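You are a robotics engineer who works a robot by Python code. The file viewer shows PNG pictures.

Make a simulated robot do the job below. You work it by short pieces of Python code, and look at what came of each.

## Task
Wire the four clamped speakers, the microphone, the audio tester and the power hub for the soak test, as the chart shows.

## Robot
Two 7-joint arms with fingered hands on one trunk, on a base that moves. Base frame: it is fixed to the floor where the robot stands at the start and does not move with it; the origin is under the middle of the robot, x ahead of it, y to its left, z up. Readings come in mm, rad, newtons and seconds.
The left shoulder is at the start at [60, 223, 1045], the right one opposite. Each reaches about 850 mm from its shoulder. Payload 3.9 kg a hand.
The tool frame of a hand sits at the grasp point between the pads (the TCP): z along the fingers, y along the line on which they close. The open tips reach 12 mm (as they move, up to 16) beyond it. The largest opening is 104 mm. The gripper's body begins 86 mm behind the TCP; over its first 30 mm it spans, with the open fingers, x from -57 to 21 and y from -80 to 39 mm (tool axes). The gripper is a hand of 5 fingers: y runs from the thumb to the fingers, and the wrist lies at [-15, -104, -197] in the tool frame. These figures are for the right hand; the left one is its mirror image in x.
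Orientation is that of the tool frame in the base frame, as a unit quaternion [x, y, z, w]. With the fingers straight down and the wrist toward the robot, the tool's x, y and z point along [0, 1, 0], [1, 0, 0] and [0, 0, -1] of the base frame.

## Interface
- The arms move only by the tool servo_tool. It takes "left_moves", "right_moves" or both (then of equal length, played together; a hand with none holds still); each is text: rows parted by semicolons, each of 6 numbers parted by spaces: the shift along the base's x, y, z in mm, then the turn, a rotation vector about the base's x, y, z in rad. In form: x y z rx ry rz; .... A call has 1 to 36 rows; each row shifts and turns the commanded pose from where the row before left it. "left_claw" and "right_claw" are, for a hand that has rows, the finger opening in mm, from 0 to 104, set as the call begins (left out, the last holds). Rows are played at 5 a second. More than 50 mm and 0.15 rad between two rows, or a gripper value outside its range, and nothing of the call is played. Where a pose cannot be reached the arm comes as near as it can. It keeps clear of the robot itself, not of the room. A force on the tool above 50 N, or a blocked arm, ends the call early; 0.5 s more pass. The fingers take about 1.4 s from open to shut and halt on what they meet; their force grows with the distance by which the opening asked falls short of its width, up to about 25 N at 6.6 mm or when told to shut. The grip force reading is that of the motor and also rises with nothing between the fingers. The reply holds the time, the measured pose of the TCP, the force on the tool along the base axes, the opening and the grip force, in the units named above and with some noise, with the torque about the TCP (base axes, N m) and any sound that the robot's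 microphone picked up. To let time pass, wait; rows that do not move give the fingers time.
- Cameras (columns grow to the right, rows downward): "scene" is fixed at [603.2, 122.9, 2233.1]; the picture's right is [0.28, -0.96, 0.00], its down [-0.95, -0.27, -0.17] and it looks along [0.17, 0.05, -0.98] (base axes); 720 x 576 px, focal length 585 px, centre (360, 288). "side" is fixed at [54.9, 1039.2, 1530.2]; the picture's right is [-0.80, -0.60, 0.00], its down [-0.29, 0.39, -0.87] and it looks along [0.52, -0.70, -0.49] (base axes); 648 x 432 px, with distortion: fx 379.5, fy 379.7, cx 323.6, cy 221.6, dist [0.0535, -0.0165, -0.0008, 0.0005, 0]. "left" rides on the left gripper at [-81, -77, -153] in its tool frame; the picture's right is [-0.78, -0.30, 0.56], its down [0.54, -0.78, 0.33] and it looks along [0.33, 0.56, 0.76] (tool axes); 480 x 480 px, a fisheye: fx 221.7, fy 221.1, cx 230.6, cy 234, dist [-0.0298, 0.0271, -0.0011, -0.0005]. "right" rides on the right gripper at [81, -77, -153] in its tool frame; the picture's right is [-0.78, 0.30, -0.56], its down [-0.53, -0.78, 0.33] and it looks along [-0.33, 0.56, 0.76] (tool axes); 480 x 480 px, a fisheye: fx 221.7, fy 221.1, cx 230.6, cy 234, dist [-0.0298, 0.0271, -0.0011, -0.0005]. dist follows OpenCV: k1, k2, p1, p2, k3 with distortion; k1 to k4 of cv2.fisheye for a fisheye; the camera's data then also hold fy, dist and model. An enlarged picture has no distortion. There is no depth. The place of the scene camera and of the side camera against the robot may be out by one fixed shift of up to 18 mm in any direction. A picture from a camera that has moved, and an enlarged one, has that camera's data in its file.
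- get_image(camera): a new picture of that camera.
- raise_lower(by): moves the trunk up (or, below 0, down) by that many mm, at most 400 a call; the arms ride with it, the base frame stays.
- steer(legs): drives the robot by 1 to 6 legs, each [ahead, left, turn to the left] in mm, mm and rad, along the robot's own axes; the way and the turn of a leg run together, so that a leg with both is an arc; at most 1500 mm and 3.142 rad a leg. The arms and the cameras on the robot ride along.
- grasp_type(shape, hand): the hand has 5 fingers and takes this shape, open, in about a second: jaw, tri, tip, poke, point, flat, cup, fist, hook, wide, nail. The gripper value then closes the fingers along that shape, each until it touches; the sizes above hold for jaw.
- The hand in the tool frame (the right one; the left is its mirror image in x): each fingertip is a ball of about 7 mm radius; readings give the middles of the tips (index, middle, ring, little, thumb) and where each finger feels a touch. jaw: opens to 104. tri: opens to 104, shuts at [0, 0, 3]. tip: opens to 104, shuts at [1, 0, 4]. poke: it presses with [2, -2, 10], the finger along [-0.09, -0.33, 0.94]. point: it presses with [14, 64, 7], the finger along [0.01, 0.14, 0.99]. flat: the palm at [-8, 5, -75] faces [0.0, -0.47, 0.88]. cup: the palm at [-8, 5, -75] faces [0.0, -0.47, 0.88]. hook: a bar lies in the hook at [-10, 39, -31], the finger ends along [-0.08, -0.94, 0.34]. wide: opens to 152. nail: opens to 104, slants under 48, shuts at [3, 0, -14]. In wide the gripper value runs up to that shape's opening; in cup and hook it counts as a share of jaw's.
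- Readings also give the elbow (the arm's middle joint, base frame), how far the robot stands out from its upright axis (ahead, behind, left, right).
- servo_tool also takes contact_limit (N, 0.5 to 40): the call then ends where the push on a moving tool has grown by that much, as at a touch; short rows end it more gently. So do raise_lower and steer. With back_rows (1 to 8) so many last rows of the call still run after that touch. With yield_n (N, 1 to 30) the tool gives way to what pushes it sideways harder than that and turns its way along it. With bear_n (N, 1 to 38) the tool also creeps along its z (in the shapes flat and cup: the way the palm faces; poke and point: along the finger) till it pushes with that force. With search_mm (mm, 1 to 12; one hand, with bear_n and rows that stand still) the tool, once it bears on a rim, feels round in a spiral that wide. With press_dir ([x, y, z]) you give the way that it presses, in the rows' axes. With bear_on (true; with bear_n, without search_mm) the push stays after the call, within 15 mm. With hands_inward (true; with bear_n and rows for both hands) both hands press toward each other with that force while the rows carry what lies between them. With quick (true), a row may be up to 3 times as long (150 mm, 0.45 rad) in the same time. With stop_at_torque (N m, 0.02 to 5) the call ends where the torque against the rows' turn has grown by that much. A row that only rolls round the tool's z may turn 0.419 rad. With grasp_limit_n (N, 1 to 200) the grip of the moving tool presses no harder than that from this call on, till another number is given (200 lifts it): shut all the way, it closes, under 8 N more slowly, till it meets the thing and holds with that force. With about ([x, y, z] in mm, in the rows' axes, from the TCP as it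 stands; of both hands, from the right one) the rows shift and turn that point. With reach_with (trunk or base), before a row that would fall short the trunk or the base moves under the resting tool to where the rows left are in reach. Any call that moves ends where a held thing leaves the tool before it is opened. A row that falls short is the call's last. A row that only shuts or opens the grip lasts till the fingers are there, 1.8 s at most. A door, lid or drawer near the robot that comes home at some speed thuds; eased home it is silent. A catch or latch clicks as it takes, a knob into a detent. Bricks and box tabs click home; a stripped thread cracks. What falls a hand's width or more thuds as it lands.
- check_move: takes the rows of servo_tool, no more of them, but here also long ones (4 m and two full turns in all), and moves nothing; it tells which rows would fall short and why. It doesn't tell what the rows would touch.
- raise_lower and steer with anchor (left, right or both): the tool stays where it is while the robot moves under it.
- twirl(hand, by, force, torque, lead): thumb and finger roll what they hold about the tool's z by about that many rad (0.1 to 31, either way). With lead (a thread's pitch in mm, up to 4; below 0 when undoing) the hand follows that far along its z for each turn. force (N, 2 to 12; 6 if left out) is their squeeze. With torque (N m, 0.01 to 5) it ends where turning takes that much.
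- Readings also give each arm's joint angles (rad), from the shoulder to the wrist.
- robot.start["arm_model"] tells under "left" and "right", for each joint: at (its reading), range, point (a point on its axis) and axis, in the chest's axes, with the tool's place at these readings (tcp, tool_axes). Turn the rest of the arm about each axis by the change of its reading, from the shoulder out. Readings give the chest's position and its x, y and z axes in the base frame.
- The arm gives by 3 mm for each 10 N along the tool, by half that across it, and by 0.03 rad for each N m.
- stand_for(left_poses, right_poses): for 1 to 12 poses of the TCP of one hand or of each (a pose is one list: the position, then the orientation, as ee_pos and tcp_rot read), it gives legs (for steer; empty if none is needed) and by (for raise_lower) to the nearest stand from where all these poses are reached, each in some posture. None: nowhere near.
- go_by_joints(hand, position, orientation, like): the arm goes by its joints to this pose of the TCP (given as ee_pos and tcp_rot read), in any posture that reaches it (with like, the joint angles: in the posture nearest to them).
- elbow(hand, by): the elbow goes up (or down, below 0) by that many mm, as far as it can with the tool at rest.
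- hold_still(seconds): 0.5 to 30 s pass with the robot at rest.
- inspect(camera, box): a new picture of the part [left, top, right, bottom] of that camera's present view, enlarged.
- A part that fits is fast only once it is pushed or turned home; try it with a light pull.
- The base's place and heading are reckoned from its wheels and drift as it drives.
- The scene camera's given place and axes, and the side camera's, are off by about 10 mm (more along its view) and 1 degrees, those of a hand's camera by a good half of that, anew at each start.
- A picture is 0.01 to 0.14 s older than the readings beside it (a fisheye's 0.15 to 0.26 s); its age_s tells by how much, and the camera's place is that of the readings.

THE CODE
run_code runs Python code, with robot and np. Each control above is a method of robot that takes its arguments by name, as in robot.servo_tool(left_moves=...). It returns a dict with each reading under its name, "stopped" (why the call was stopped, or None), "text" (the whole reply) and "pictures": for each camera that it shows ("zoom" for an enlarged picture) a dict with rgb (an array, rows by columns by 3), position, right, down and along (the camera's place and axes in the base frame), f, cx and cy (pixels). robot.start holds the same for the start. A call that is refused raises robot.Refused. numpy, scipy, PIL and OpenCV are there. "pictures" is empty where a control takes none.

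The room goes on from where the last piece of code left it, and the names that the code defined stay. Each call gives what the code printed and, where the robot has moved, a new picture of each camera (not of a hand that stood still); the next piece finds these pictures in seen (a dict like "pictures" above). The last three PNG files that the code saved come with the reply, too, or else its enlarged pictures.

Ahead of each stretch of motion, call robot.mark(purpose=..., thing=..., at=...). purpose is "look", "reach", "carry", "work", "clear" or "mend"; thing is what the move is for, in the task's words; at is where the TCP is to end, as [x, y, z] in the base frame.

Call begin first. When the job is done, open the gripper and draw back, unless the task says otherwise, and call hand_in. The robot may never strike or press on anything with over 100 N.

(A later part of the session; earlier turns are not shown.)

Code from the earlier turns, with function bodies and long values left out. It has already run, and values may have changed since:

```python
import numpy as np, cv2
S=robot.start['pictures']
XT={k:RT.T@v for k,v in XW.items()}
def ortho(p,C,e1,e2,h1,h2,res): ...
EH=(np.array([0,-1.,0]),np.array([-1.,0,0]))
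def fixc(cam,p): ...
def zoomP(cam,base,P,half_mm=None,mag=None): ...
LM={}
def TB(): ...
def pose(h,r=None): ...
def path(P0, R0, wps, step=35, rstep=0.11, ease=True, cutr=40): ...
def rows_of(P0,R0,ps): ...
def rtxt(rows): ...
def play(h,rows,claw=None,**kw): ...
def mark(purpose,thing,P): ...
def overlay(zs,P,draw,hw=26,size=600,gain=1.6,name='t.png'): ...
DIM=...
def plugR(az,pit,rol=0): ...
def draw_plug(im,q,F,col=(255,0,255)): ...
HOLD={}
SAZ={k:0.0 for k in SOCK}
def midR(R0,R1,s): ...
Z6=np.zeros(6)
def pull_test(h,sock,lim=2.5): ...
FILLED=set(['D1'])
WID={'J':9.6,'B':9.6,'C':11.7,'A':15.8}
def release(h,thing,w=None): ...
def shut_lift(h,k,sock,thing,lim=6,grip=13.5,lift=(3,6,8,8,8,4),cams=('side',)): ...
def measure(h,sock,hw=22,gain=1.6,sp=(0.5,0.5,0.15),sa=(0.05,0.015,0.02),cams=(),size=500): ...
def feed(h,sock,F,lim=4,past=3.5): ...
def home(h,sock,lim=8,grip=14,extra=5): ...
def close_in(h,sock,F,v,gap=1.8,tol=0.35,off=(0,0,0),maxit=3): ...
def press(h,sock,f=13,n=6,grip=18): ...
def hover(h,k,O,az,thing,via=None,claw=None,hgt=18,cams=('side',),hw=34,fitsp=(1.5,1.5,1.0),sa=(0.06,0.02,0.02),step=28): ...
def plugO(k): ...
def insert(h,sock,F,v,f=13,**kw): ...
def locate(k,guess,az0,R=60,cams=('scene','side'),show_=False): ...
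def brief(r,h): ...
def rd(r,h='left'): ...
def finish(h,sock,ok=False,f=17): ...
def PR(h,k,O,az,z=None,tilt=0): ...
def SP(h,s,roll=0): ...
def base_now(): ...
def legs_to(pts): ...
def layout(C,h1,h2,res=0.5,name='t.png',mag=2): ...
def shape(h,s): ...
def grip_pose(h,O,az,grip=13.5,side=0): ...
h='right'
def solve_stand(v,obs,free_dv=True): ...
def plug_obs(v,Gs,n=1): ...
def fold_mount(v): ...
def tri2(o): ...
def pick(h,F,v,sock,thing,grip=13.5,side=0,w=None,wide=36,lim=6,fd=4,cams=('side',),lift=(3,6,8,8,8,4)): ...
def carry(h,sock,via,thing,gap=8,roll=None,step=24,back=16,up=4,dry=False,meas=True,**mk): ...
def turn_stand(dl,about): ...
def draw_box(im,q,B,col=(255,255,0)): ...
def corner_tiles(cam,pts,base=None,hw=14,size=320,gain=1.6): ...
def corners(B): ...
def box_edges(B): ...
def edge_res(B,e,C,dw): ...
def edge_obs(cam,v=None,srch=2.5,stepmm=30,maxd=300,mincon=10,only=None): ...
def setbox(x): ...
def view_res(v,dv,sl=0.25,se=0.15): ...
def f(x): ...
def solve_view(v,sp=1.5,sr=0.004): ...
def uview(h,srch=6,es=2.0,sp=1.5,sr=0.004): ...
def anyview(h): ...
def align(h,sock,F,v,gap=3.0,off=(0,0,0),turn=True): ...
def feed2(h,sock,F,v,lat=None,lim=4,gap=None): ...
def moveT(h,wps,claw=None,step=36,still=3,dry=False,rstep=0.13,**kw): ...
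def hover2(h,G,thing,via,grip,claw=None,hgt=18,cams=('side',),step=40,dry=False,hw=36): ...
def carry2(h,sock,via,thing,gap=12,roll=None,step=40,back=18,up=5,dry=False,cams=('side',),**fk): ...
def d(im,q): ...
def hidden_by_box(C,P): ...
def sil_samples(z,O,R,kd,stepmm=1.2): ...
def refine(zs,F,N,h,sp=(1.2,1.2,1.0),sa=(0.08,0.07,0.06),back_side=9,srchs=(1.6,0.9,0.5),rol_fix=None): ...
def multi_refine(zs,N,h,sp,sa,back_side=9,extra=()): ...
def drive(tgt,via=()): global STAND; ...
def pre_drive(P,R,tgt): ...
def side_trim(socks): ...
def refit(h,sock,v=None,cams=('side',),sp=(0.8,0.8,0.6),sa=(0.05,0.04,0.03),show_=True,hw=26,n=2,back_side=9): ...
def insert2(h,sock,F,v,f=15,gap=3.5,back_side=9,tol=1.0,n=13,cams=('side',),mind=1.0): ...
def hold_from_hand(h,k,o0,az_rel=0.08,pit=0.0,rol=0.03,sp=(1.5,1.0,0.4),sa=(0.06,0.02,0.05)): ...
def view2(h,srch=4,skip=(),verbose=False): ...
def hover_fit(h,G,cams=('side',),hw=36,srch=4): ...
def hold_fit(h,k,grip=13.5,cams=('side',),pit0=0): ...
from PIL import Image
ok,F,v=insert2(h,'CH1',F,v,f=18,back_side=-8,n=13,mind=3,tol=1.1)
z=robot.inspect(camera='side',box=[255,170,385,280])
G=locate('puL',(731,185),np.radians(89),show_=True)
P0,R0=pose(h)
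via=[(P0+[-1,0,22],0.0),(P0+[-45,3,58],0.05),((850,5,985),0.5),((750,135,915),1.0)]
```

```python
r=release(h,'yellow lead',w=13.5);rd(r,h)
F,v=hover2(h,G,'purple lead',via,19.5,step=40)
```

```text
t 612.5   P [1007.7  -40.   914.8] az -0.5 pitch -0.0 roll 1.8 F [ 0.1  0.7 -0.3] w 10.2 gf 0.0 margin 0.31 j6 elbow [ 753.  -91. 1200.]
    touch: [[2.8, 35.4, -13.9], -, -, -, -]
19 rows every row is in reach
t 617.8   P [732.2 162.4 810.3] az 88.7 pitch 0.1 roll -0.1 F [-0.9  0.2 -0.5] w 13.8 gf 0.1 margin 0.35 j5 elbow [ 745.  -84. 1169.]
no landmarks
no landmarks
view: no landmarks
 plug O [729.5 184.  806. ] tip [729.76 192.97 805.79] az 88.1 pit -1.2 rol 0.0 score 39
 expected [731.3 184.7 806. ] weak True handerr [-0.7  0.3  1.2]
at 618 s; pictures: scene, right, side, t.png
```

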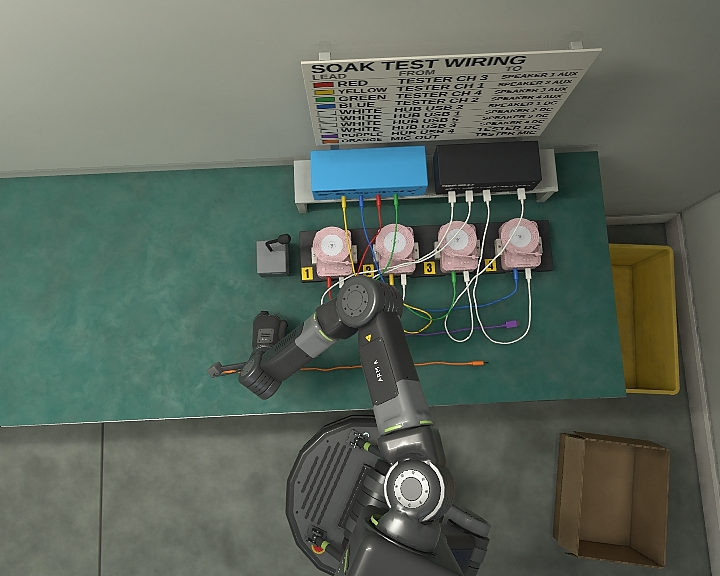

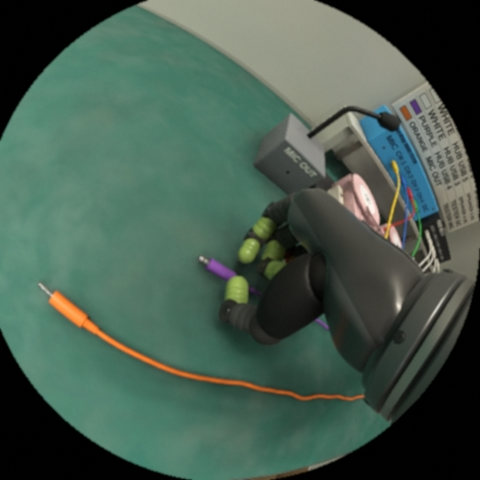

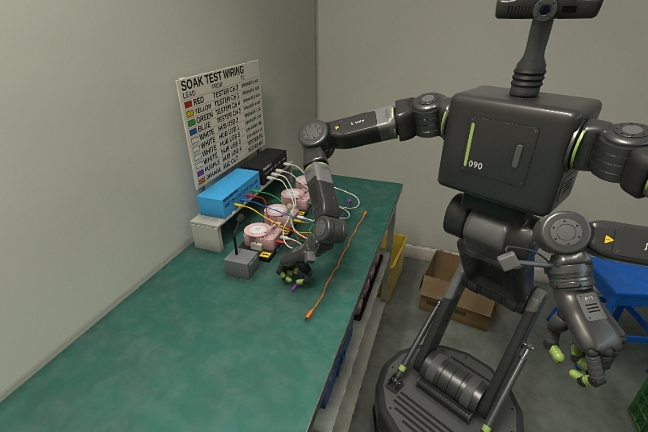

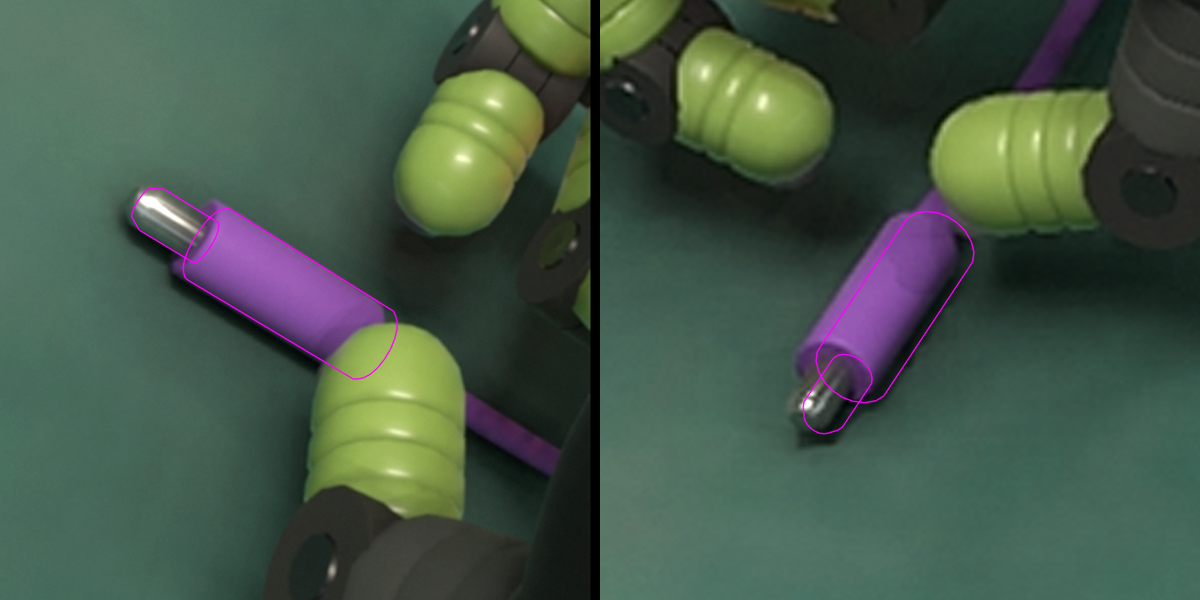

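```python
out=pick(h,F,v,'TDC','purple lead',grip=19.5,w=13.8,lim=6)
print(out is not None, HOLD[h])
```

```text
t 619.3   P [727.7 160.9 795.8] az 88.2 pitch 0.1 roll -0.1 F [ 1.  -0.1  0.2] w 13.8 gf 0.0 margin 0.33 j5 elbow [ 739.  -78. 1162.]
t 620.8   P [730.1 158.8 791.6] az 88.3 pitch 0.1 roll 0.2 F [1.6 0.2 4.2] w 14.2 gf 0.0 margin 0.32 j5 elbow [ 737.  -76. 1157.]
    mean force: [0.46, 0.19, 2.37] touch: [[6.3, 14.8, -5.6], -, -, -, -]
t 622.6   P [729.8 159.  791.4] az 88.3 pitch 0.1 roll 0.1 F [ 0.4 -0.   4.7] w 5.9 gf 5.9 margin 0.33 j5 elbow [ 737.  -76. 1157.]
    mean force: [1.48, -0.08, 3.06] touch: [[3.7, 7.2, -10.0], -, -, -, [2.7, -5.7, -14.1]]
t 624.5   P [730.2 160.  828.4] az 88.1 pitch -0.0 roll 0.2 F [-0.5 -0.2 -0.4] w 5.5 gf 5.6 margin 0.37 j5 elbow [ 749.  -84. 1175.]
    mean force: [0.25, -0.09, -0.18] touch: [[2.9, 3.5, -12.0], -, -, -, [3.3, -6.2, -12.7]]
view n 2 dv [ 0.6 -1.1 -0.1  7.8  1.3 -7.2] res med 0.09 max 0.09 
 plug O [726.7 183.4 839.7] tip [726.51 192.37 839.74] az 91.0 pit 0.1 rol 0.0 score 31
 hold [ 23.5  -3.6 -11.5] [2.8 0.1 0. ]
True {'o': array([ 23.468,  -3.57 , -11.485]), 'R': array([[ 0.999, -0.049, -0.004],
       [-0.049, -0.999, -0.002],
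       [-0.003,  0.002, -1.   ]]), 'k': 'puL', 'D': {'body': (4.8,), 'L': 25.5, 'metal': (2.75,), 'ml': 9.0, 'ch': 1.5}}
at 625 s; pictures: scene, right, side, t.png
```

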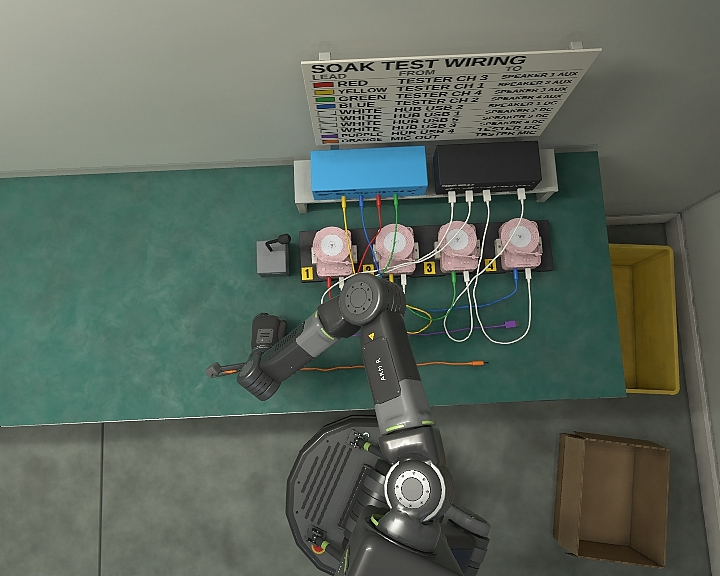

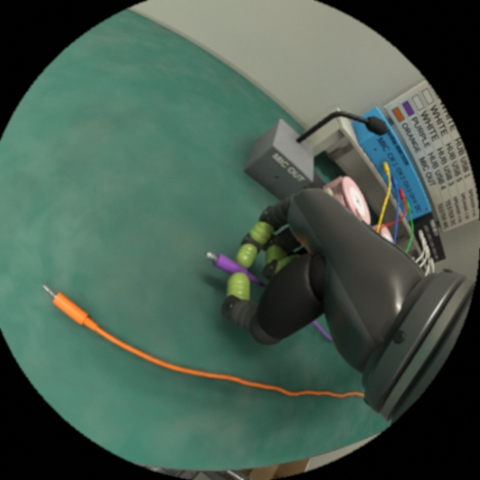

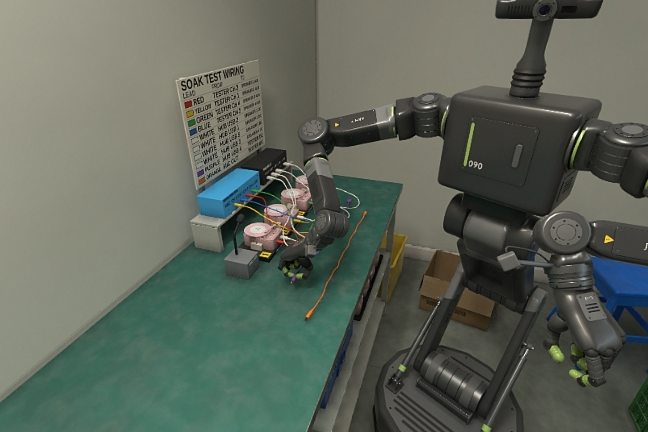

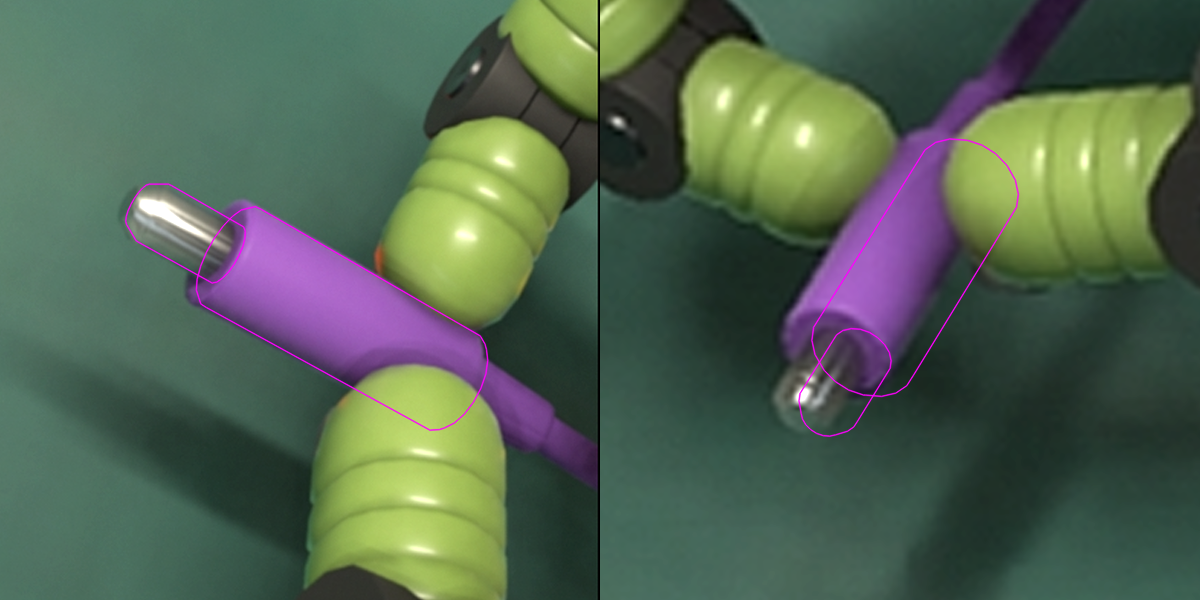

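```python
HOLD[h]['o'][0]+=0.5
via=[((722,115,890),0.2),((770,-30,960),0.7),((880,-175,980),1.0)]
F,v=carry2(h,'TDC',via,'purple lead',gap=18,roll=-0.2,step=36,back_side=-6,sa=(0.08,0.06,0.01),sp=(1.0,1.0,0.7))
```

```text
20 rows every row is in reach
t 630.1   P [ 978.6 -196.   913.3] az -2.7 pitch -0.3 roll -11.5 F [-0.1  0.5 -0.9] w 5.5 gf 5.9 margin 0.54 j6 elbow [ 731. -282. 1246.]
    mean force: [-0.02, 0.07, -0.23] touch: [[3.0, 3.0, -11.4], -, -, -, [3.3, -5.4, -12.5]]
view n 8 dv [-1.1 -0.9 -4.3  2.8 -3.2 -8.7] res med 0.13 max 0.42 
 uview lm 8 edges FFFFFFBBBBFFFFFBBBRRR dv [-1.6 -1.2 -4.2  1.8 -1.4 -8.6] bad 0 sd [0.1 0.2 0.1]
 handerr [3.5 0.8 3. ]
  q [(24.9, [0.0, 0.0, 0.0]), (24.8, [-0.0, -0.0, -0.0]), (24.5, [-0.2, -0.0, -0.0]), (24.5, [-0.0, 0.0, -0.0])]
 moved in hand [ 0.6 -1.2 -1.7] | tip-socket [-15.57  -0.69  -2.36] az -2.4 pit -2.7 rol 11.5 [(54, 54), (10, 10)]
at 630 s; pictures: scene, right, side, t.png
```

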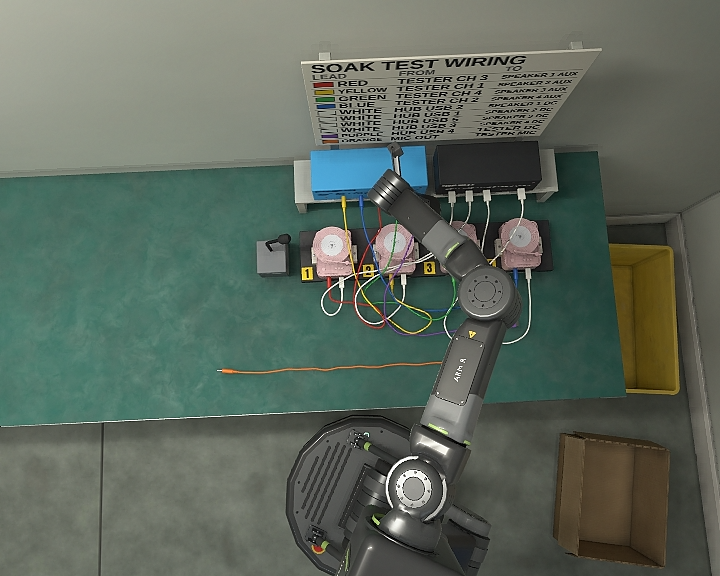

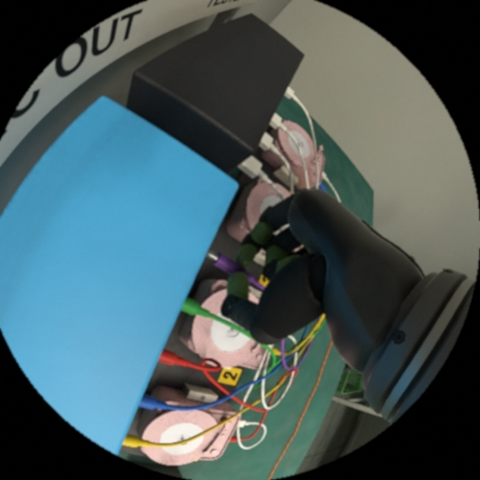

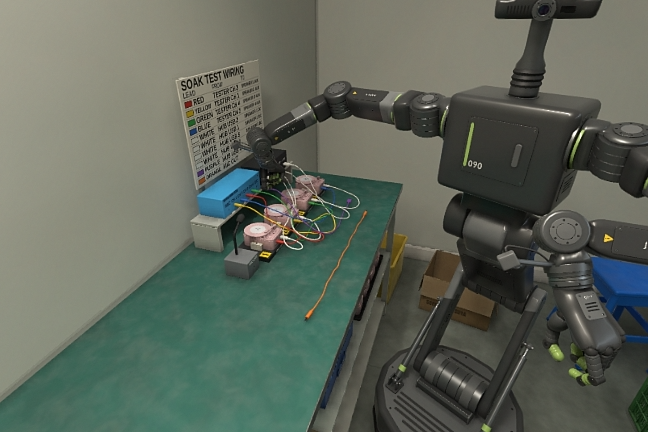

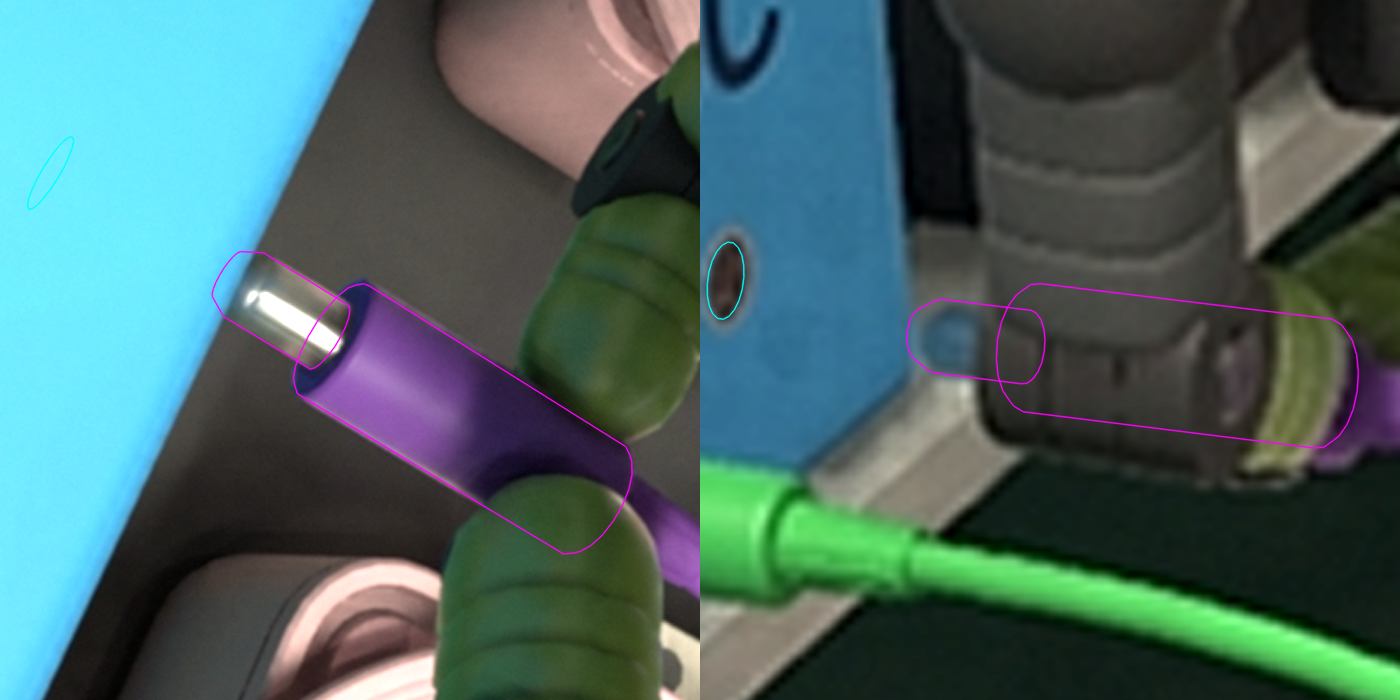

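```python
F['pit']+=0.02
ok,F,v=insert2(h,'TDC',F,v,f=18,back_side=-8,n=13,mind=1.5,tol=1.1)
print(ok)
```

```text
t 631.5   P [ 991.4 -197.8  914.2] az -0.5 pitch 1.9 roll -11.6 F [-0.2  0.3 -0.4] w 5.5 gf 5.7 margin 0.59 j6 elbow [ 732. -281. 1246.]
view n 8 dv [-0.4 -0.4 -3.4  1.9 -1.6 -8.6] res med 0.13 max 0.40 
 uview lm 8 edges FFFFFBBBBFFFFFBBBRRR dv [-0.4 -0.3 -3.5  2.3 -1.5 -8.3] bad 0 sd [0.1 0.2 0.1]
  q [(17.0, [0.0, 0.0, 0.0]), (17.0, [-0.0, -0.0, -0.0]), (17.0, [-0.0, -0.0, 0.0]), (16.9, [-0.1, -0.0, 0.0])]
 moved in hand [-0.   0.2  0.7] | tip-socket [-4.82  1.12 -0.46] az 0.4 pit 0.5 rol 11.5 [(29, 30), (10, 10)]
t 632.4   P [ 993.7 -198.   916.2] az -0.5 pitch 1.9 roll -11.6 F [ 0.7 -0.5 -0.7] w 5.5 gf 6.1 margin 0.59 j6 elbow [ 733. -282. 1248.]
view n 8 dv [-1.3 -0.5 -3.6  3.7 -2.7 -7.3] res med 0.11 max 0.44 
 uview lm 8 edges FFFFFBBBBFFFFFBBBRRR dv [-1.9 -0.6 -3.5  3.2 -0.7 -7.6] bad 0 sd [0.1 0.2 0.1]
  q [(14.1, [0.0, 0.0, 0.0]), (14.1, [-0.0, -0.0, -0.0]), (14.0, [0.0, -0.0, -0.0]), (14.0, [0.0, -0.0, 0.0])]
 moved in hand [0.3 0.4 0.8] | tip-socket [-2.46  0.35  1.61] az 1.0 pit 1.5 rol 11.5 [(26, 27), (7, 7)]
OFF LINE
False
at 632 s; pictures: scene, right, side, t.png
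```

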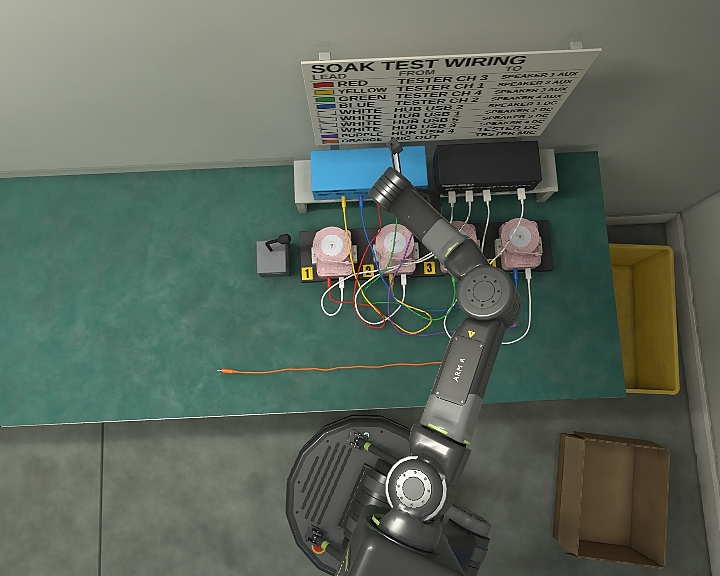

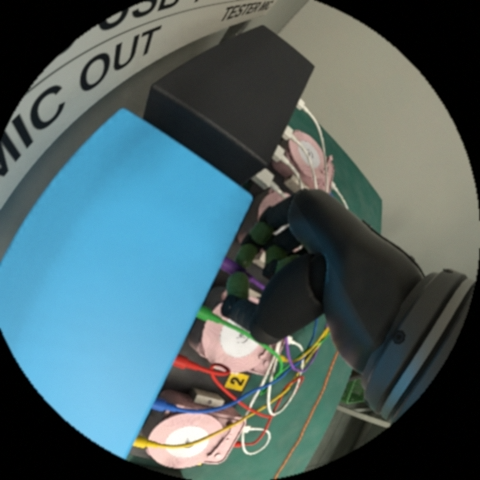

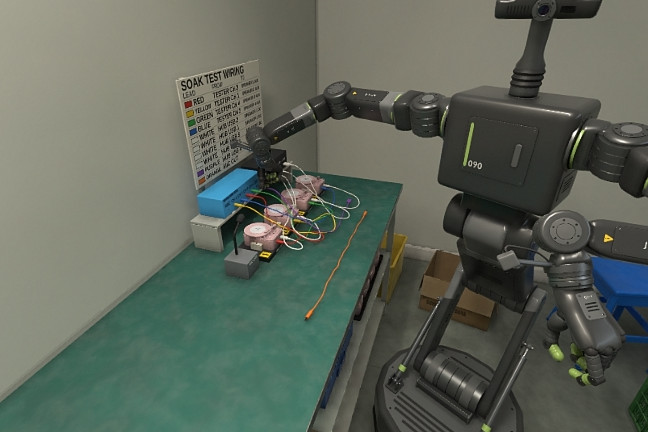

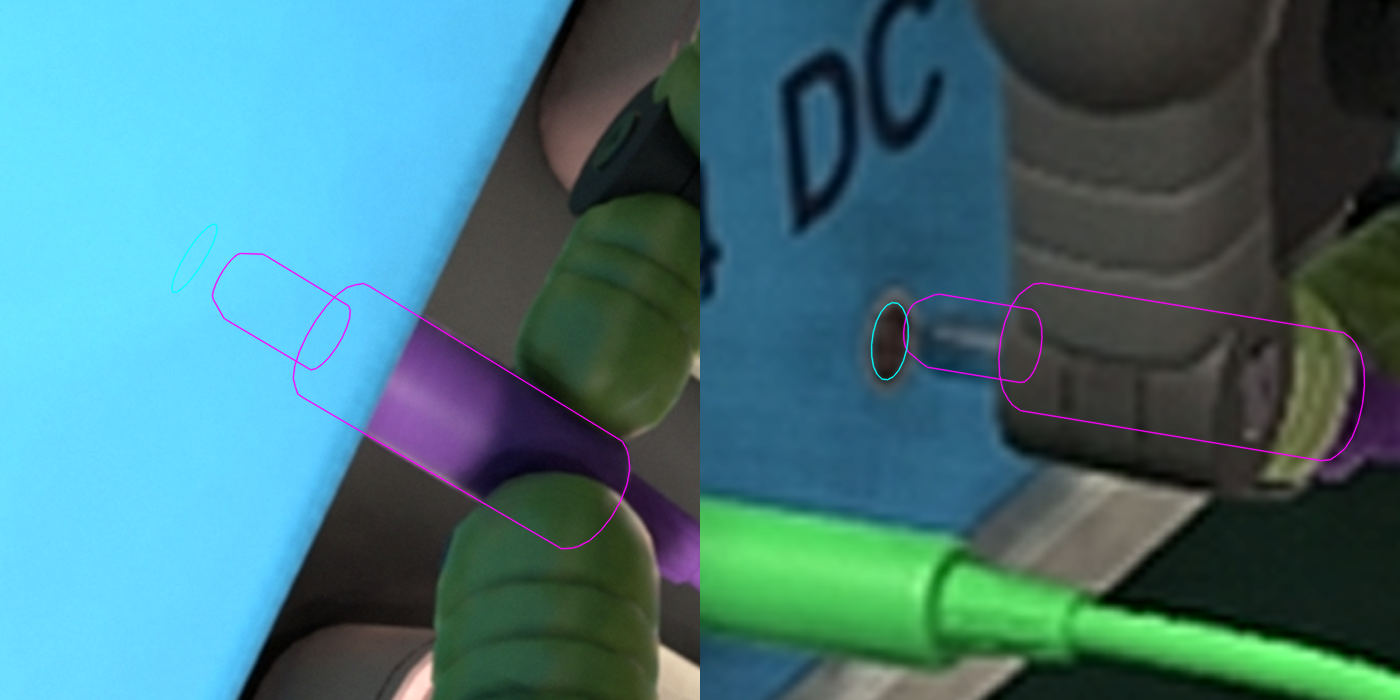

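```python
dep,sn=feed2(h,'TDC',F,v,lat=(0,-0.2,0.3))
if dep>1.5:
    ok=press(h,'TDC',16,n=11,grip=25) or sn
    print('snap',ok)
    if ok: d,f_=pull_test(h,'TDC',1.5)
```

```text
t 634.7 stopped in row 9 (right hand): the force on the tool changed  P [1000.5 -199.   913.4] az -0.5 pitch 1.9 roll -11.6 F [-1.2 -1.   0.1] w 5.5 gf 6.1 margin 0.59 j6 elbow [ 735. -274. 1243.]
    touch: [[2.1, 2.8, -11.1], -, -, -, [3.8, -6.2, -12.9]]
depth by hand 4.3
t 637.2   P [1005.3 -199.5  915.2] az -0.6 pitch 1.8 roll -11.4 F [-13.5  -1.3   0.4] w 3.0 gf 25.1 margin 0.59 j6 elbow [ 737. -268. 1240.]
    mean force: [-9.7, -3.57, 0.24] touch: [[2.1, 3.9, -11.2], -, -, -, [-0.5, -5.0, -11.0]]
to home -0.1
snap False
at 637 s; pictures: scene, right, side
```

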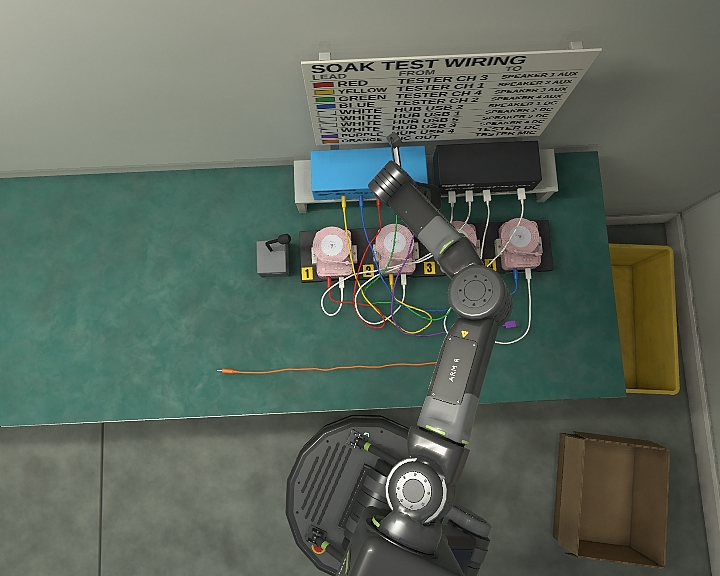

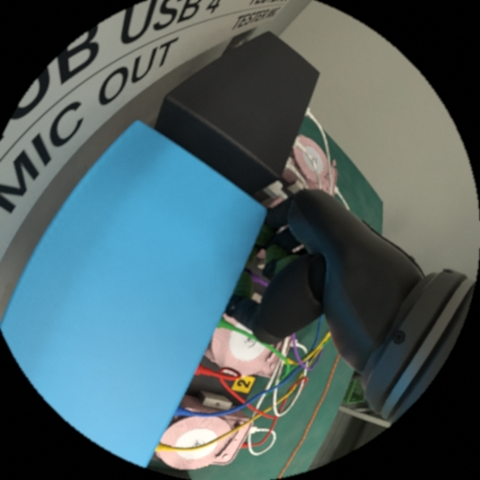

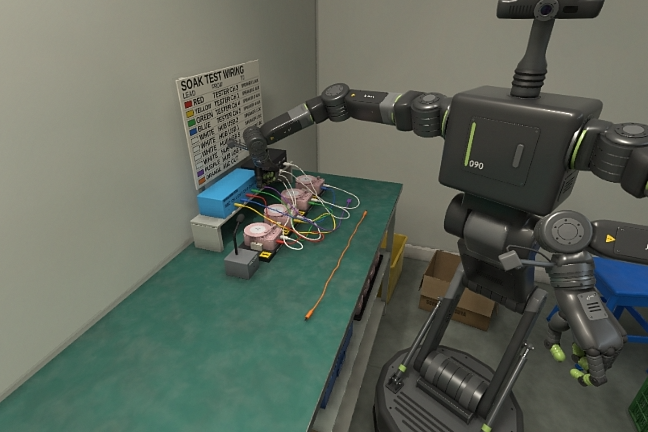

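```python
C=XT['TDC']+[-12,0,0]
z=fixc('side',zoomP('side',fixc('side',S['side']),C,mag=6))
Fh=dict(F);Fh['O']=XT['TDC'].copy();Fh['R']=plugR(0,0);Fh['tip']=XT['TDC']+[9,0,0]
overlay([z],C,lambda im,q:draw_plug(im,q,Fh),hw=30,gain=1.3,size=800)
```

```text
at 637 s; pictures: t.png
```

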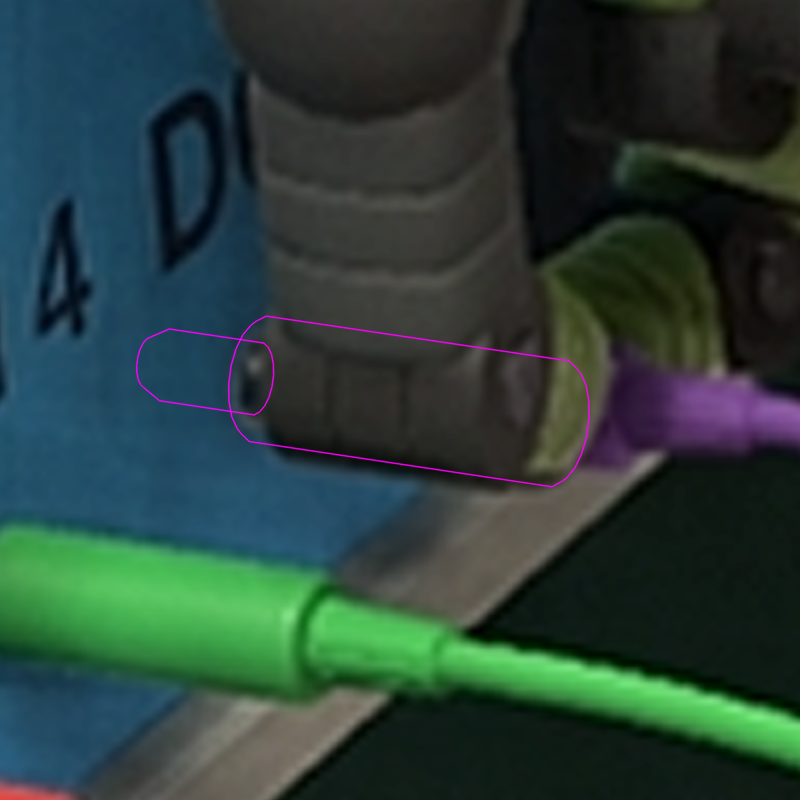

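```python
mark('work','purple lead',pose(h)[0]+[5,0,-1.5])
A=TB()[0];a=np.array([1.,0,0])
r=play(h,[np.r_[0,0,-0.5,0,0,0]]*3+[Z6]*7,bear_n=20,press_dir=(A.T@a).tolist(),grasp_limit_n=25);rd(r,h)
print('to home %.1f'%(HOLD[h]['home']-pose(h)[0]@a))
ok='snap' in r['text']
if ok: d,f_=pull_test(h,'TDC',1.5)
z=fixc('side',zoomP('side',fixc('side',S['side']),C,mag=6))
overlay([z],C,lambda im,q:draw_plug(im,q,Fh),hw=30,gain=1.3,size=800)
```

```text
t 639.4  heard: snap  P [1010.7 -199.8  915.1] az -0.7 pitch 1.9 roll -11.4 F [-17.1  -0.9   2.2] w 3.1 gf 25.0 margin 0.60 j6 elbow [ 740. -263. 1240.]
    mean force: [-16.13, -4.8, 1.9] touch: [[2.6, 3.7, -10.9], -, -, -, [-0.7, -4.7, -12.9]]
to home -5.5
t 640.7   P [1007.9 -198.7  914. ] az -0.6 pitch 2.2 roll -11.6 F [5.5 1.5 2.3] w 3.8 gf 24.7 margin 0.60 j6 elbow [ 737. -273. 1240.]
    mean force: [-3.05, -1.02, 2.47] touch: [[2.3, 4.1, -12.2], -, -, -, [1.7, -5.4, -12.0]]
pull: moved -2.8 force 5.5
at 641 s; pictures: scene, side, t.png
```

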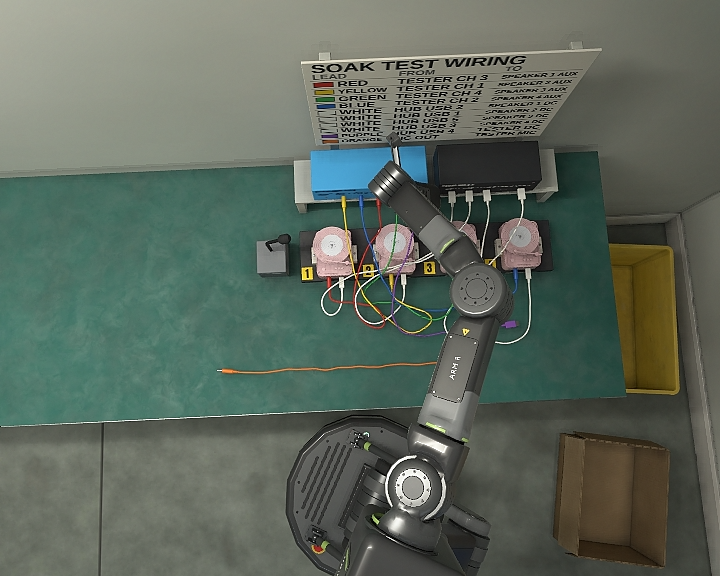

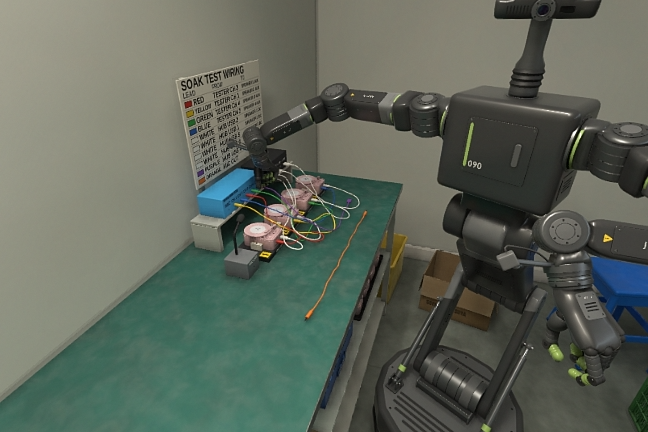

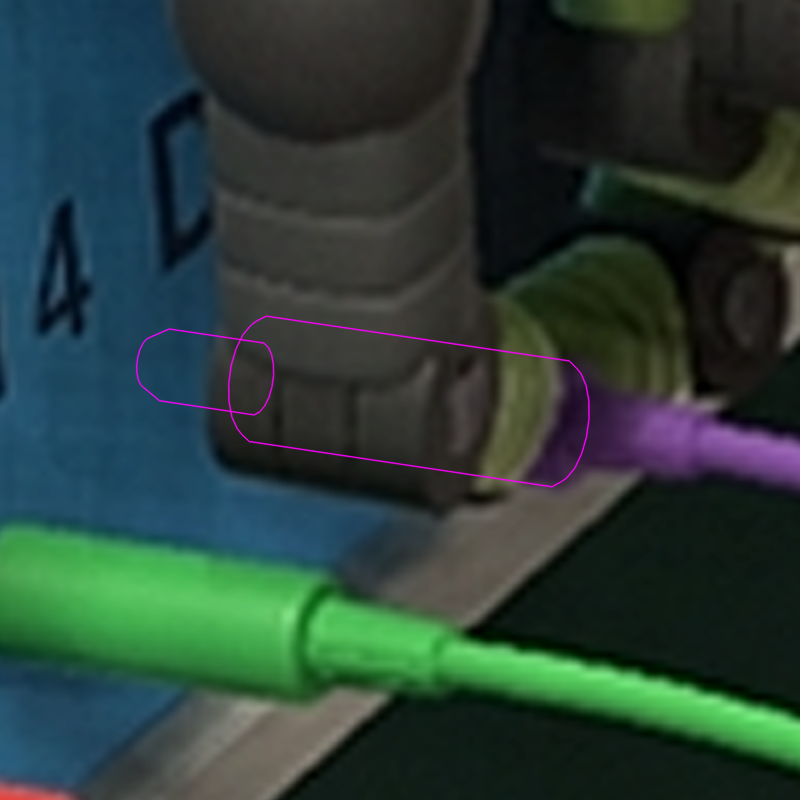

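```python
FILLED.add('TDC')
G=locate('orL',(650,275),np.radians(88),show_=True)
Cm=np.array([905,147,858.])
z=fixc('scene',zoomP('scene',fixc('scene',S['scene']),Cm,mag=6))
MIC0=z
im,_=ortho(z,Cm,*EH,70,70,0.2)
im=np.ascontiguousarray(np.clip(im*1.3,0,255).astype(np.uint8))
for u in range(0,700,50): cv2.line(im,(u,0),(u,8),(255,255,0),1);cv2.line(im,(0,u),(8,u),(255,255,0),1)
z2=fixc('side',zoomP('side',fixc('side',S['side']),Cm,mag=6));MIC0s=z2
b=np.array(Image.fromarray(z2['rgb']).resize((1050,700)))
Image.fromarray(np.hstack([im[:700,:700],b])).save('t.png')
print(EH, [k for k in LM] if 'LM' in globals() else None)
```

```text
plug O [651.5 274.3 805.8] tip [653.17 287.77 805.82] az 82.8 pit -0.1 rol 0.0 score 88
(array([ 0., -1.,  0.]), array([-1.,  0.,  0.])) ['Ln1', 'Ld1', 'Lk1', 'Lb1', 'Ld2', 'Lk2', 'Lb2', 'Ln3', 'Ld3', 'Lk3', 'Lb3', 'Ln4', 'Ld4', 'Lk4', 'Lb4', 'Ln2', 'Lc1a', 'Lc1b', 'Lc1c', 'Lc1d', 'Lc2a', 'Lc2b', 'Lc2c', 'Lc2d', 'Lc3a', 'Lc3b', 'Lc3c', 'Lc3d', 'Lc4a', 'Lc4b', 'Lc4c', 'Lc4d']
at 641 s; pictures: t3.png, t.png
```

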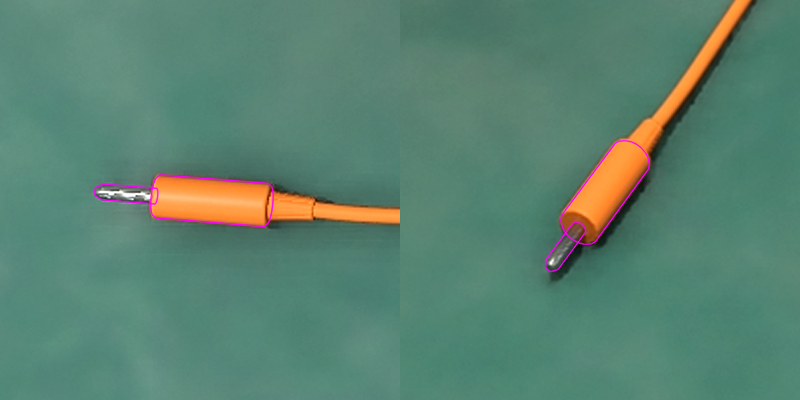

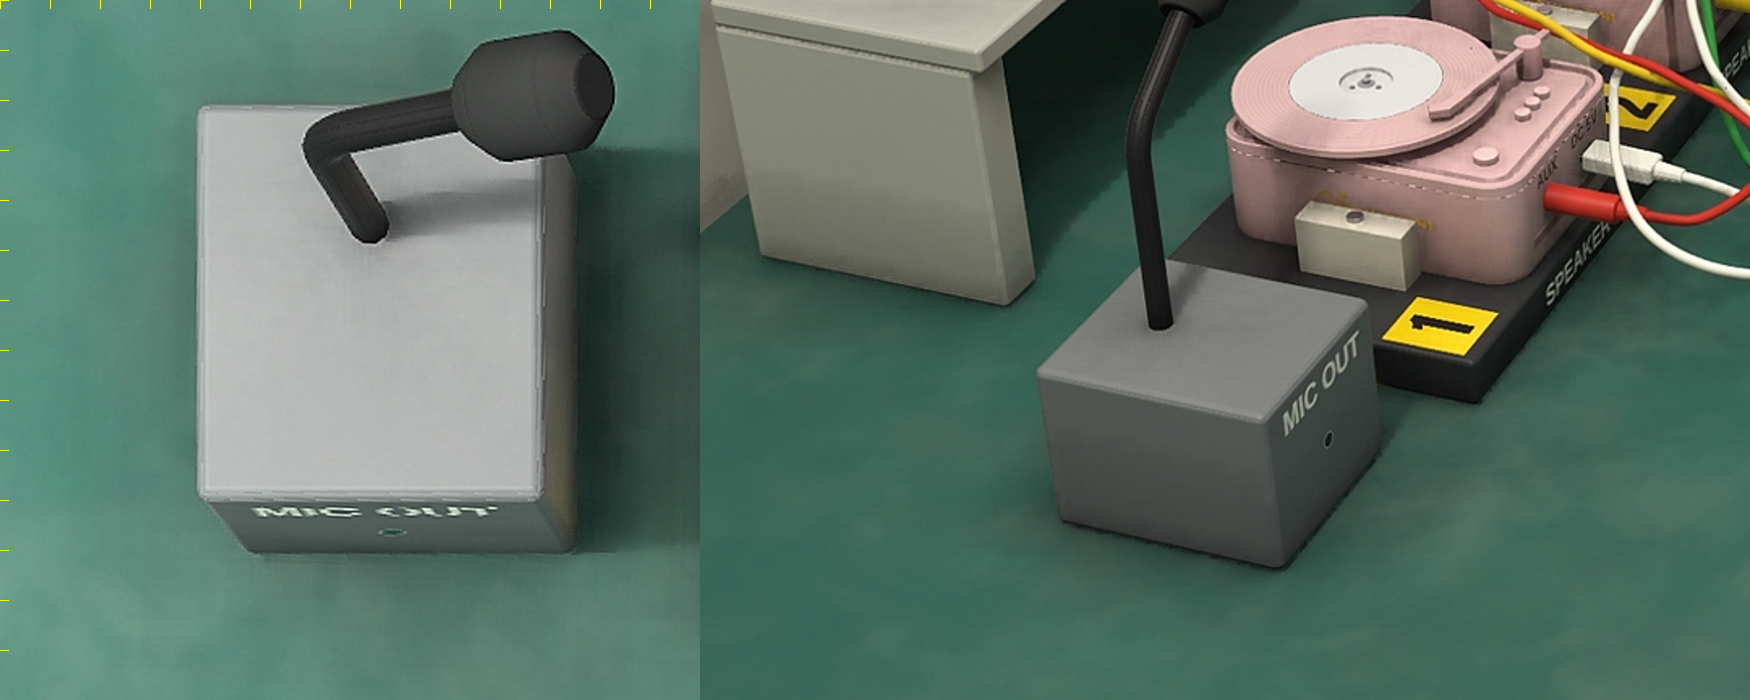

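```python
P0,R0=pose(h)
via=[(P0+[-1,2,22],0.0),(P0+[-45,8,58],0.05),((830,-40,985),0.45),((690,190,920),0.97)]
Pn,Rp=grip_pose(h,G['O'],G['az'],19.5)
wps=[(np.array(p,float),midR(R0,Rp,s)) for p,s in via]+[(Pn+[0,0,55],Rp),(Pn+[0,0,0],Rp)]
rows=rows_of(P0,R0,path(P0,R0,wps,40,0.13,True,48))
t=robot.check_move(right_moves=rtxt(rows))['text'];print(len(rows),t[:300])
if 'every row' in t:
    r=release(h,'purple lead',w=14);rd(r,h)
    F,v=hover2(h,G,'orange lead',via,19.5,step=42)
```

```text
20 every row is in reach
right fingertips at the last pose, as now bent (base frame): [[567.0, 432.0, 806.0], [559.0, 419.0, 850.0], [559.0, 402.0, 857.0], [559.0, 390.0, 862.0], [549.0, 427.0, 808.0]]
t 641.6   P [1005.7 -199.8  913.8] az -0.6 pitch 2.1 roll -11.5 F [-0.5 -0.4  0.6] w 9.6 gf 0.0 margin 0.60 j6 elbow [ 737. -269. 1242.]
19 rows every row is in reach
t 646.8   P [650.  252.1 812. ] az 83.0 pitch -0.2 roll -0.0 F [-0.1 -0.3 -0.6] w 13.9 gf 0.0 margin 0.34 j6 elbow [ 693.   13. 1123.]
view n 2 dv [-0.3 -0.7 -0.6  3.3  2.7 -3.8] res med 0.26 max 0.27 
 plug O [651.5 274.1 805.8] tip [653.23 287.62 805.81] az 82.6 pit -0.1 rol 0.0 score 46
 expected [651.5 274.3 805.8] weak True handerr [-0.6  0.4  1.2]
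at 647 s; pictures: scene, right, side, t.png
```

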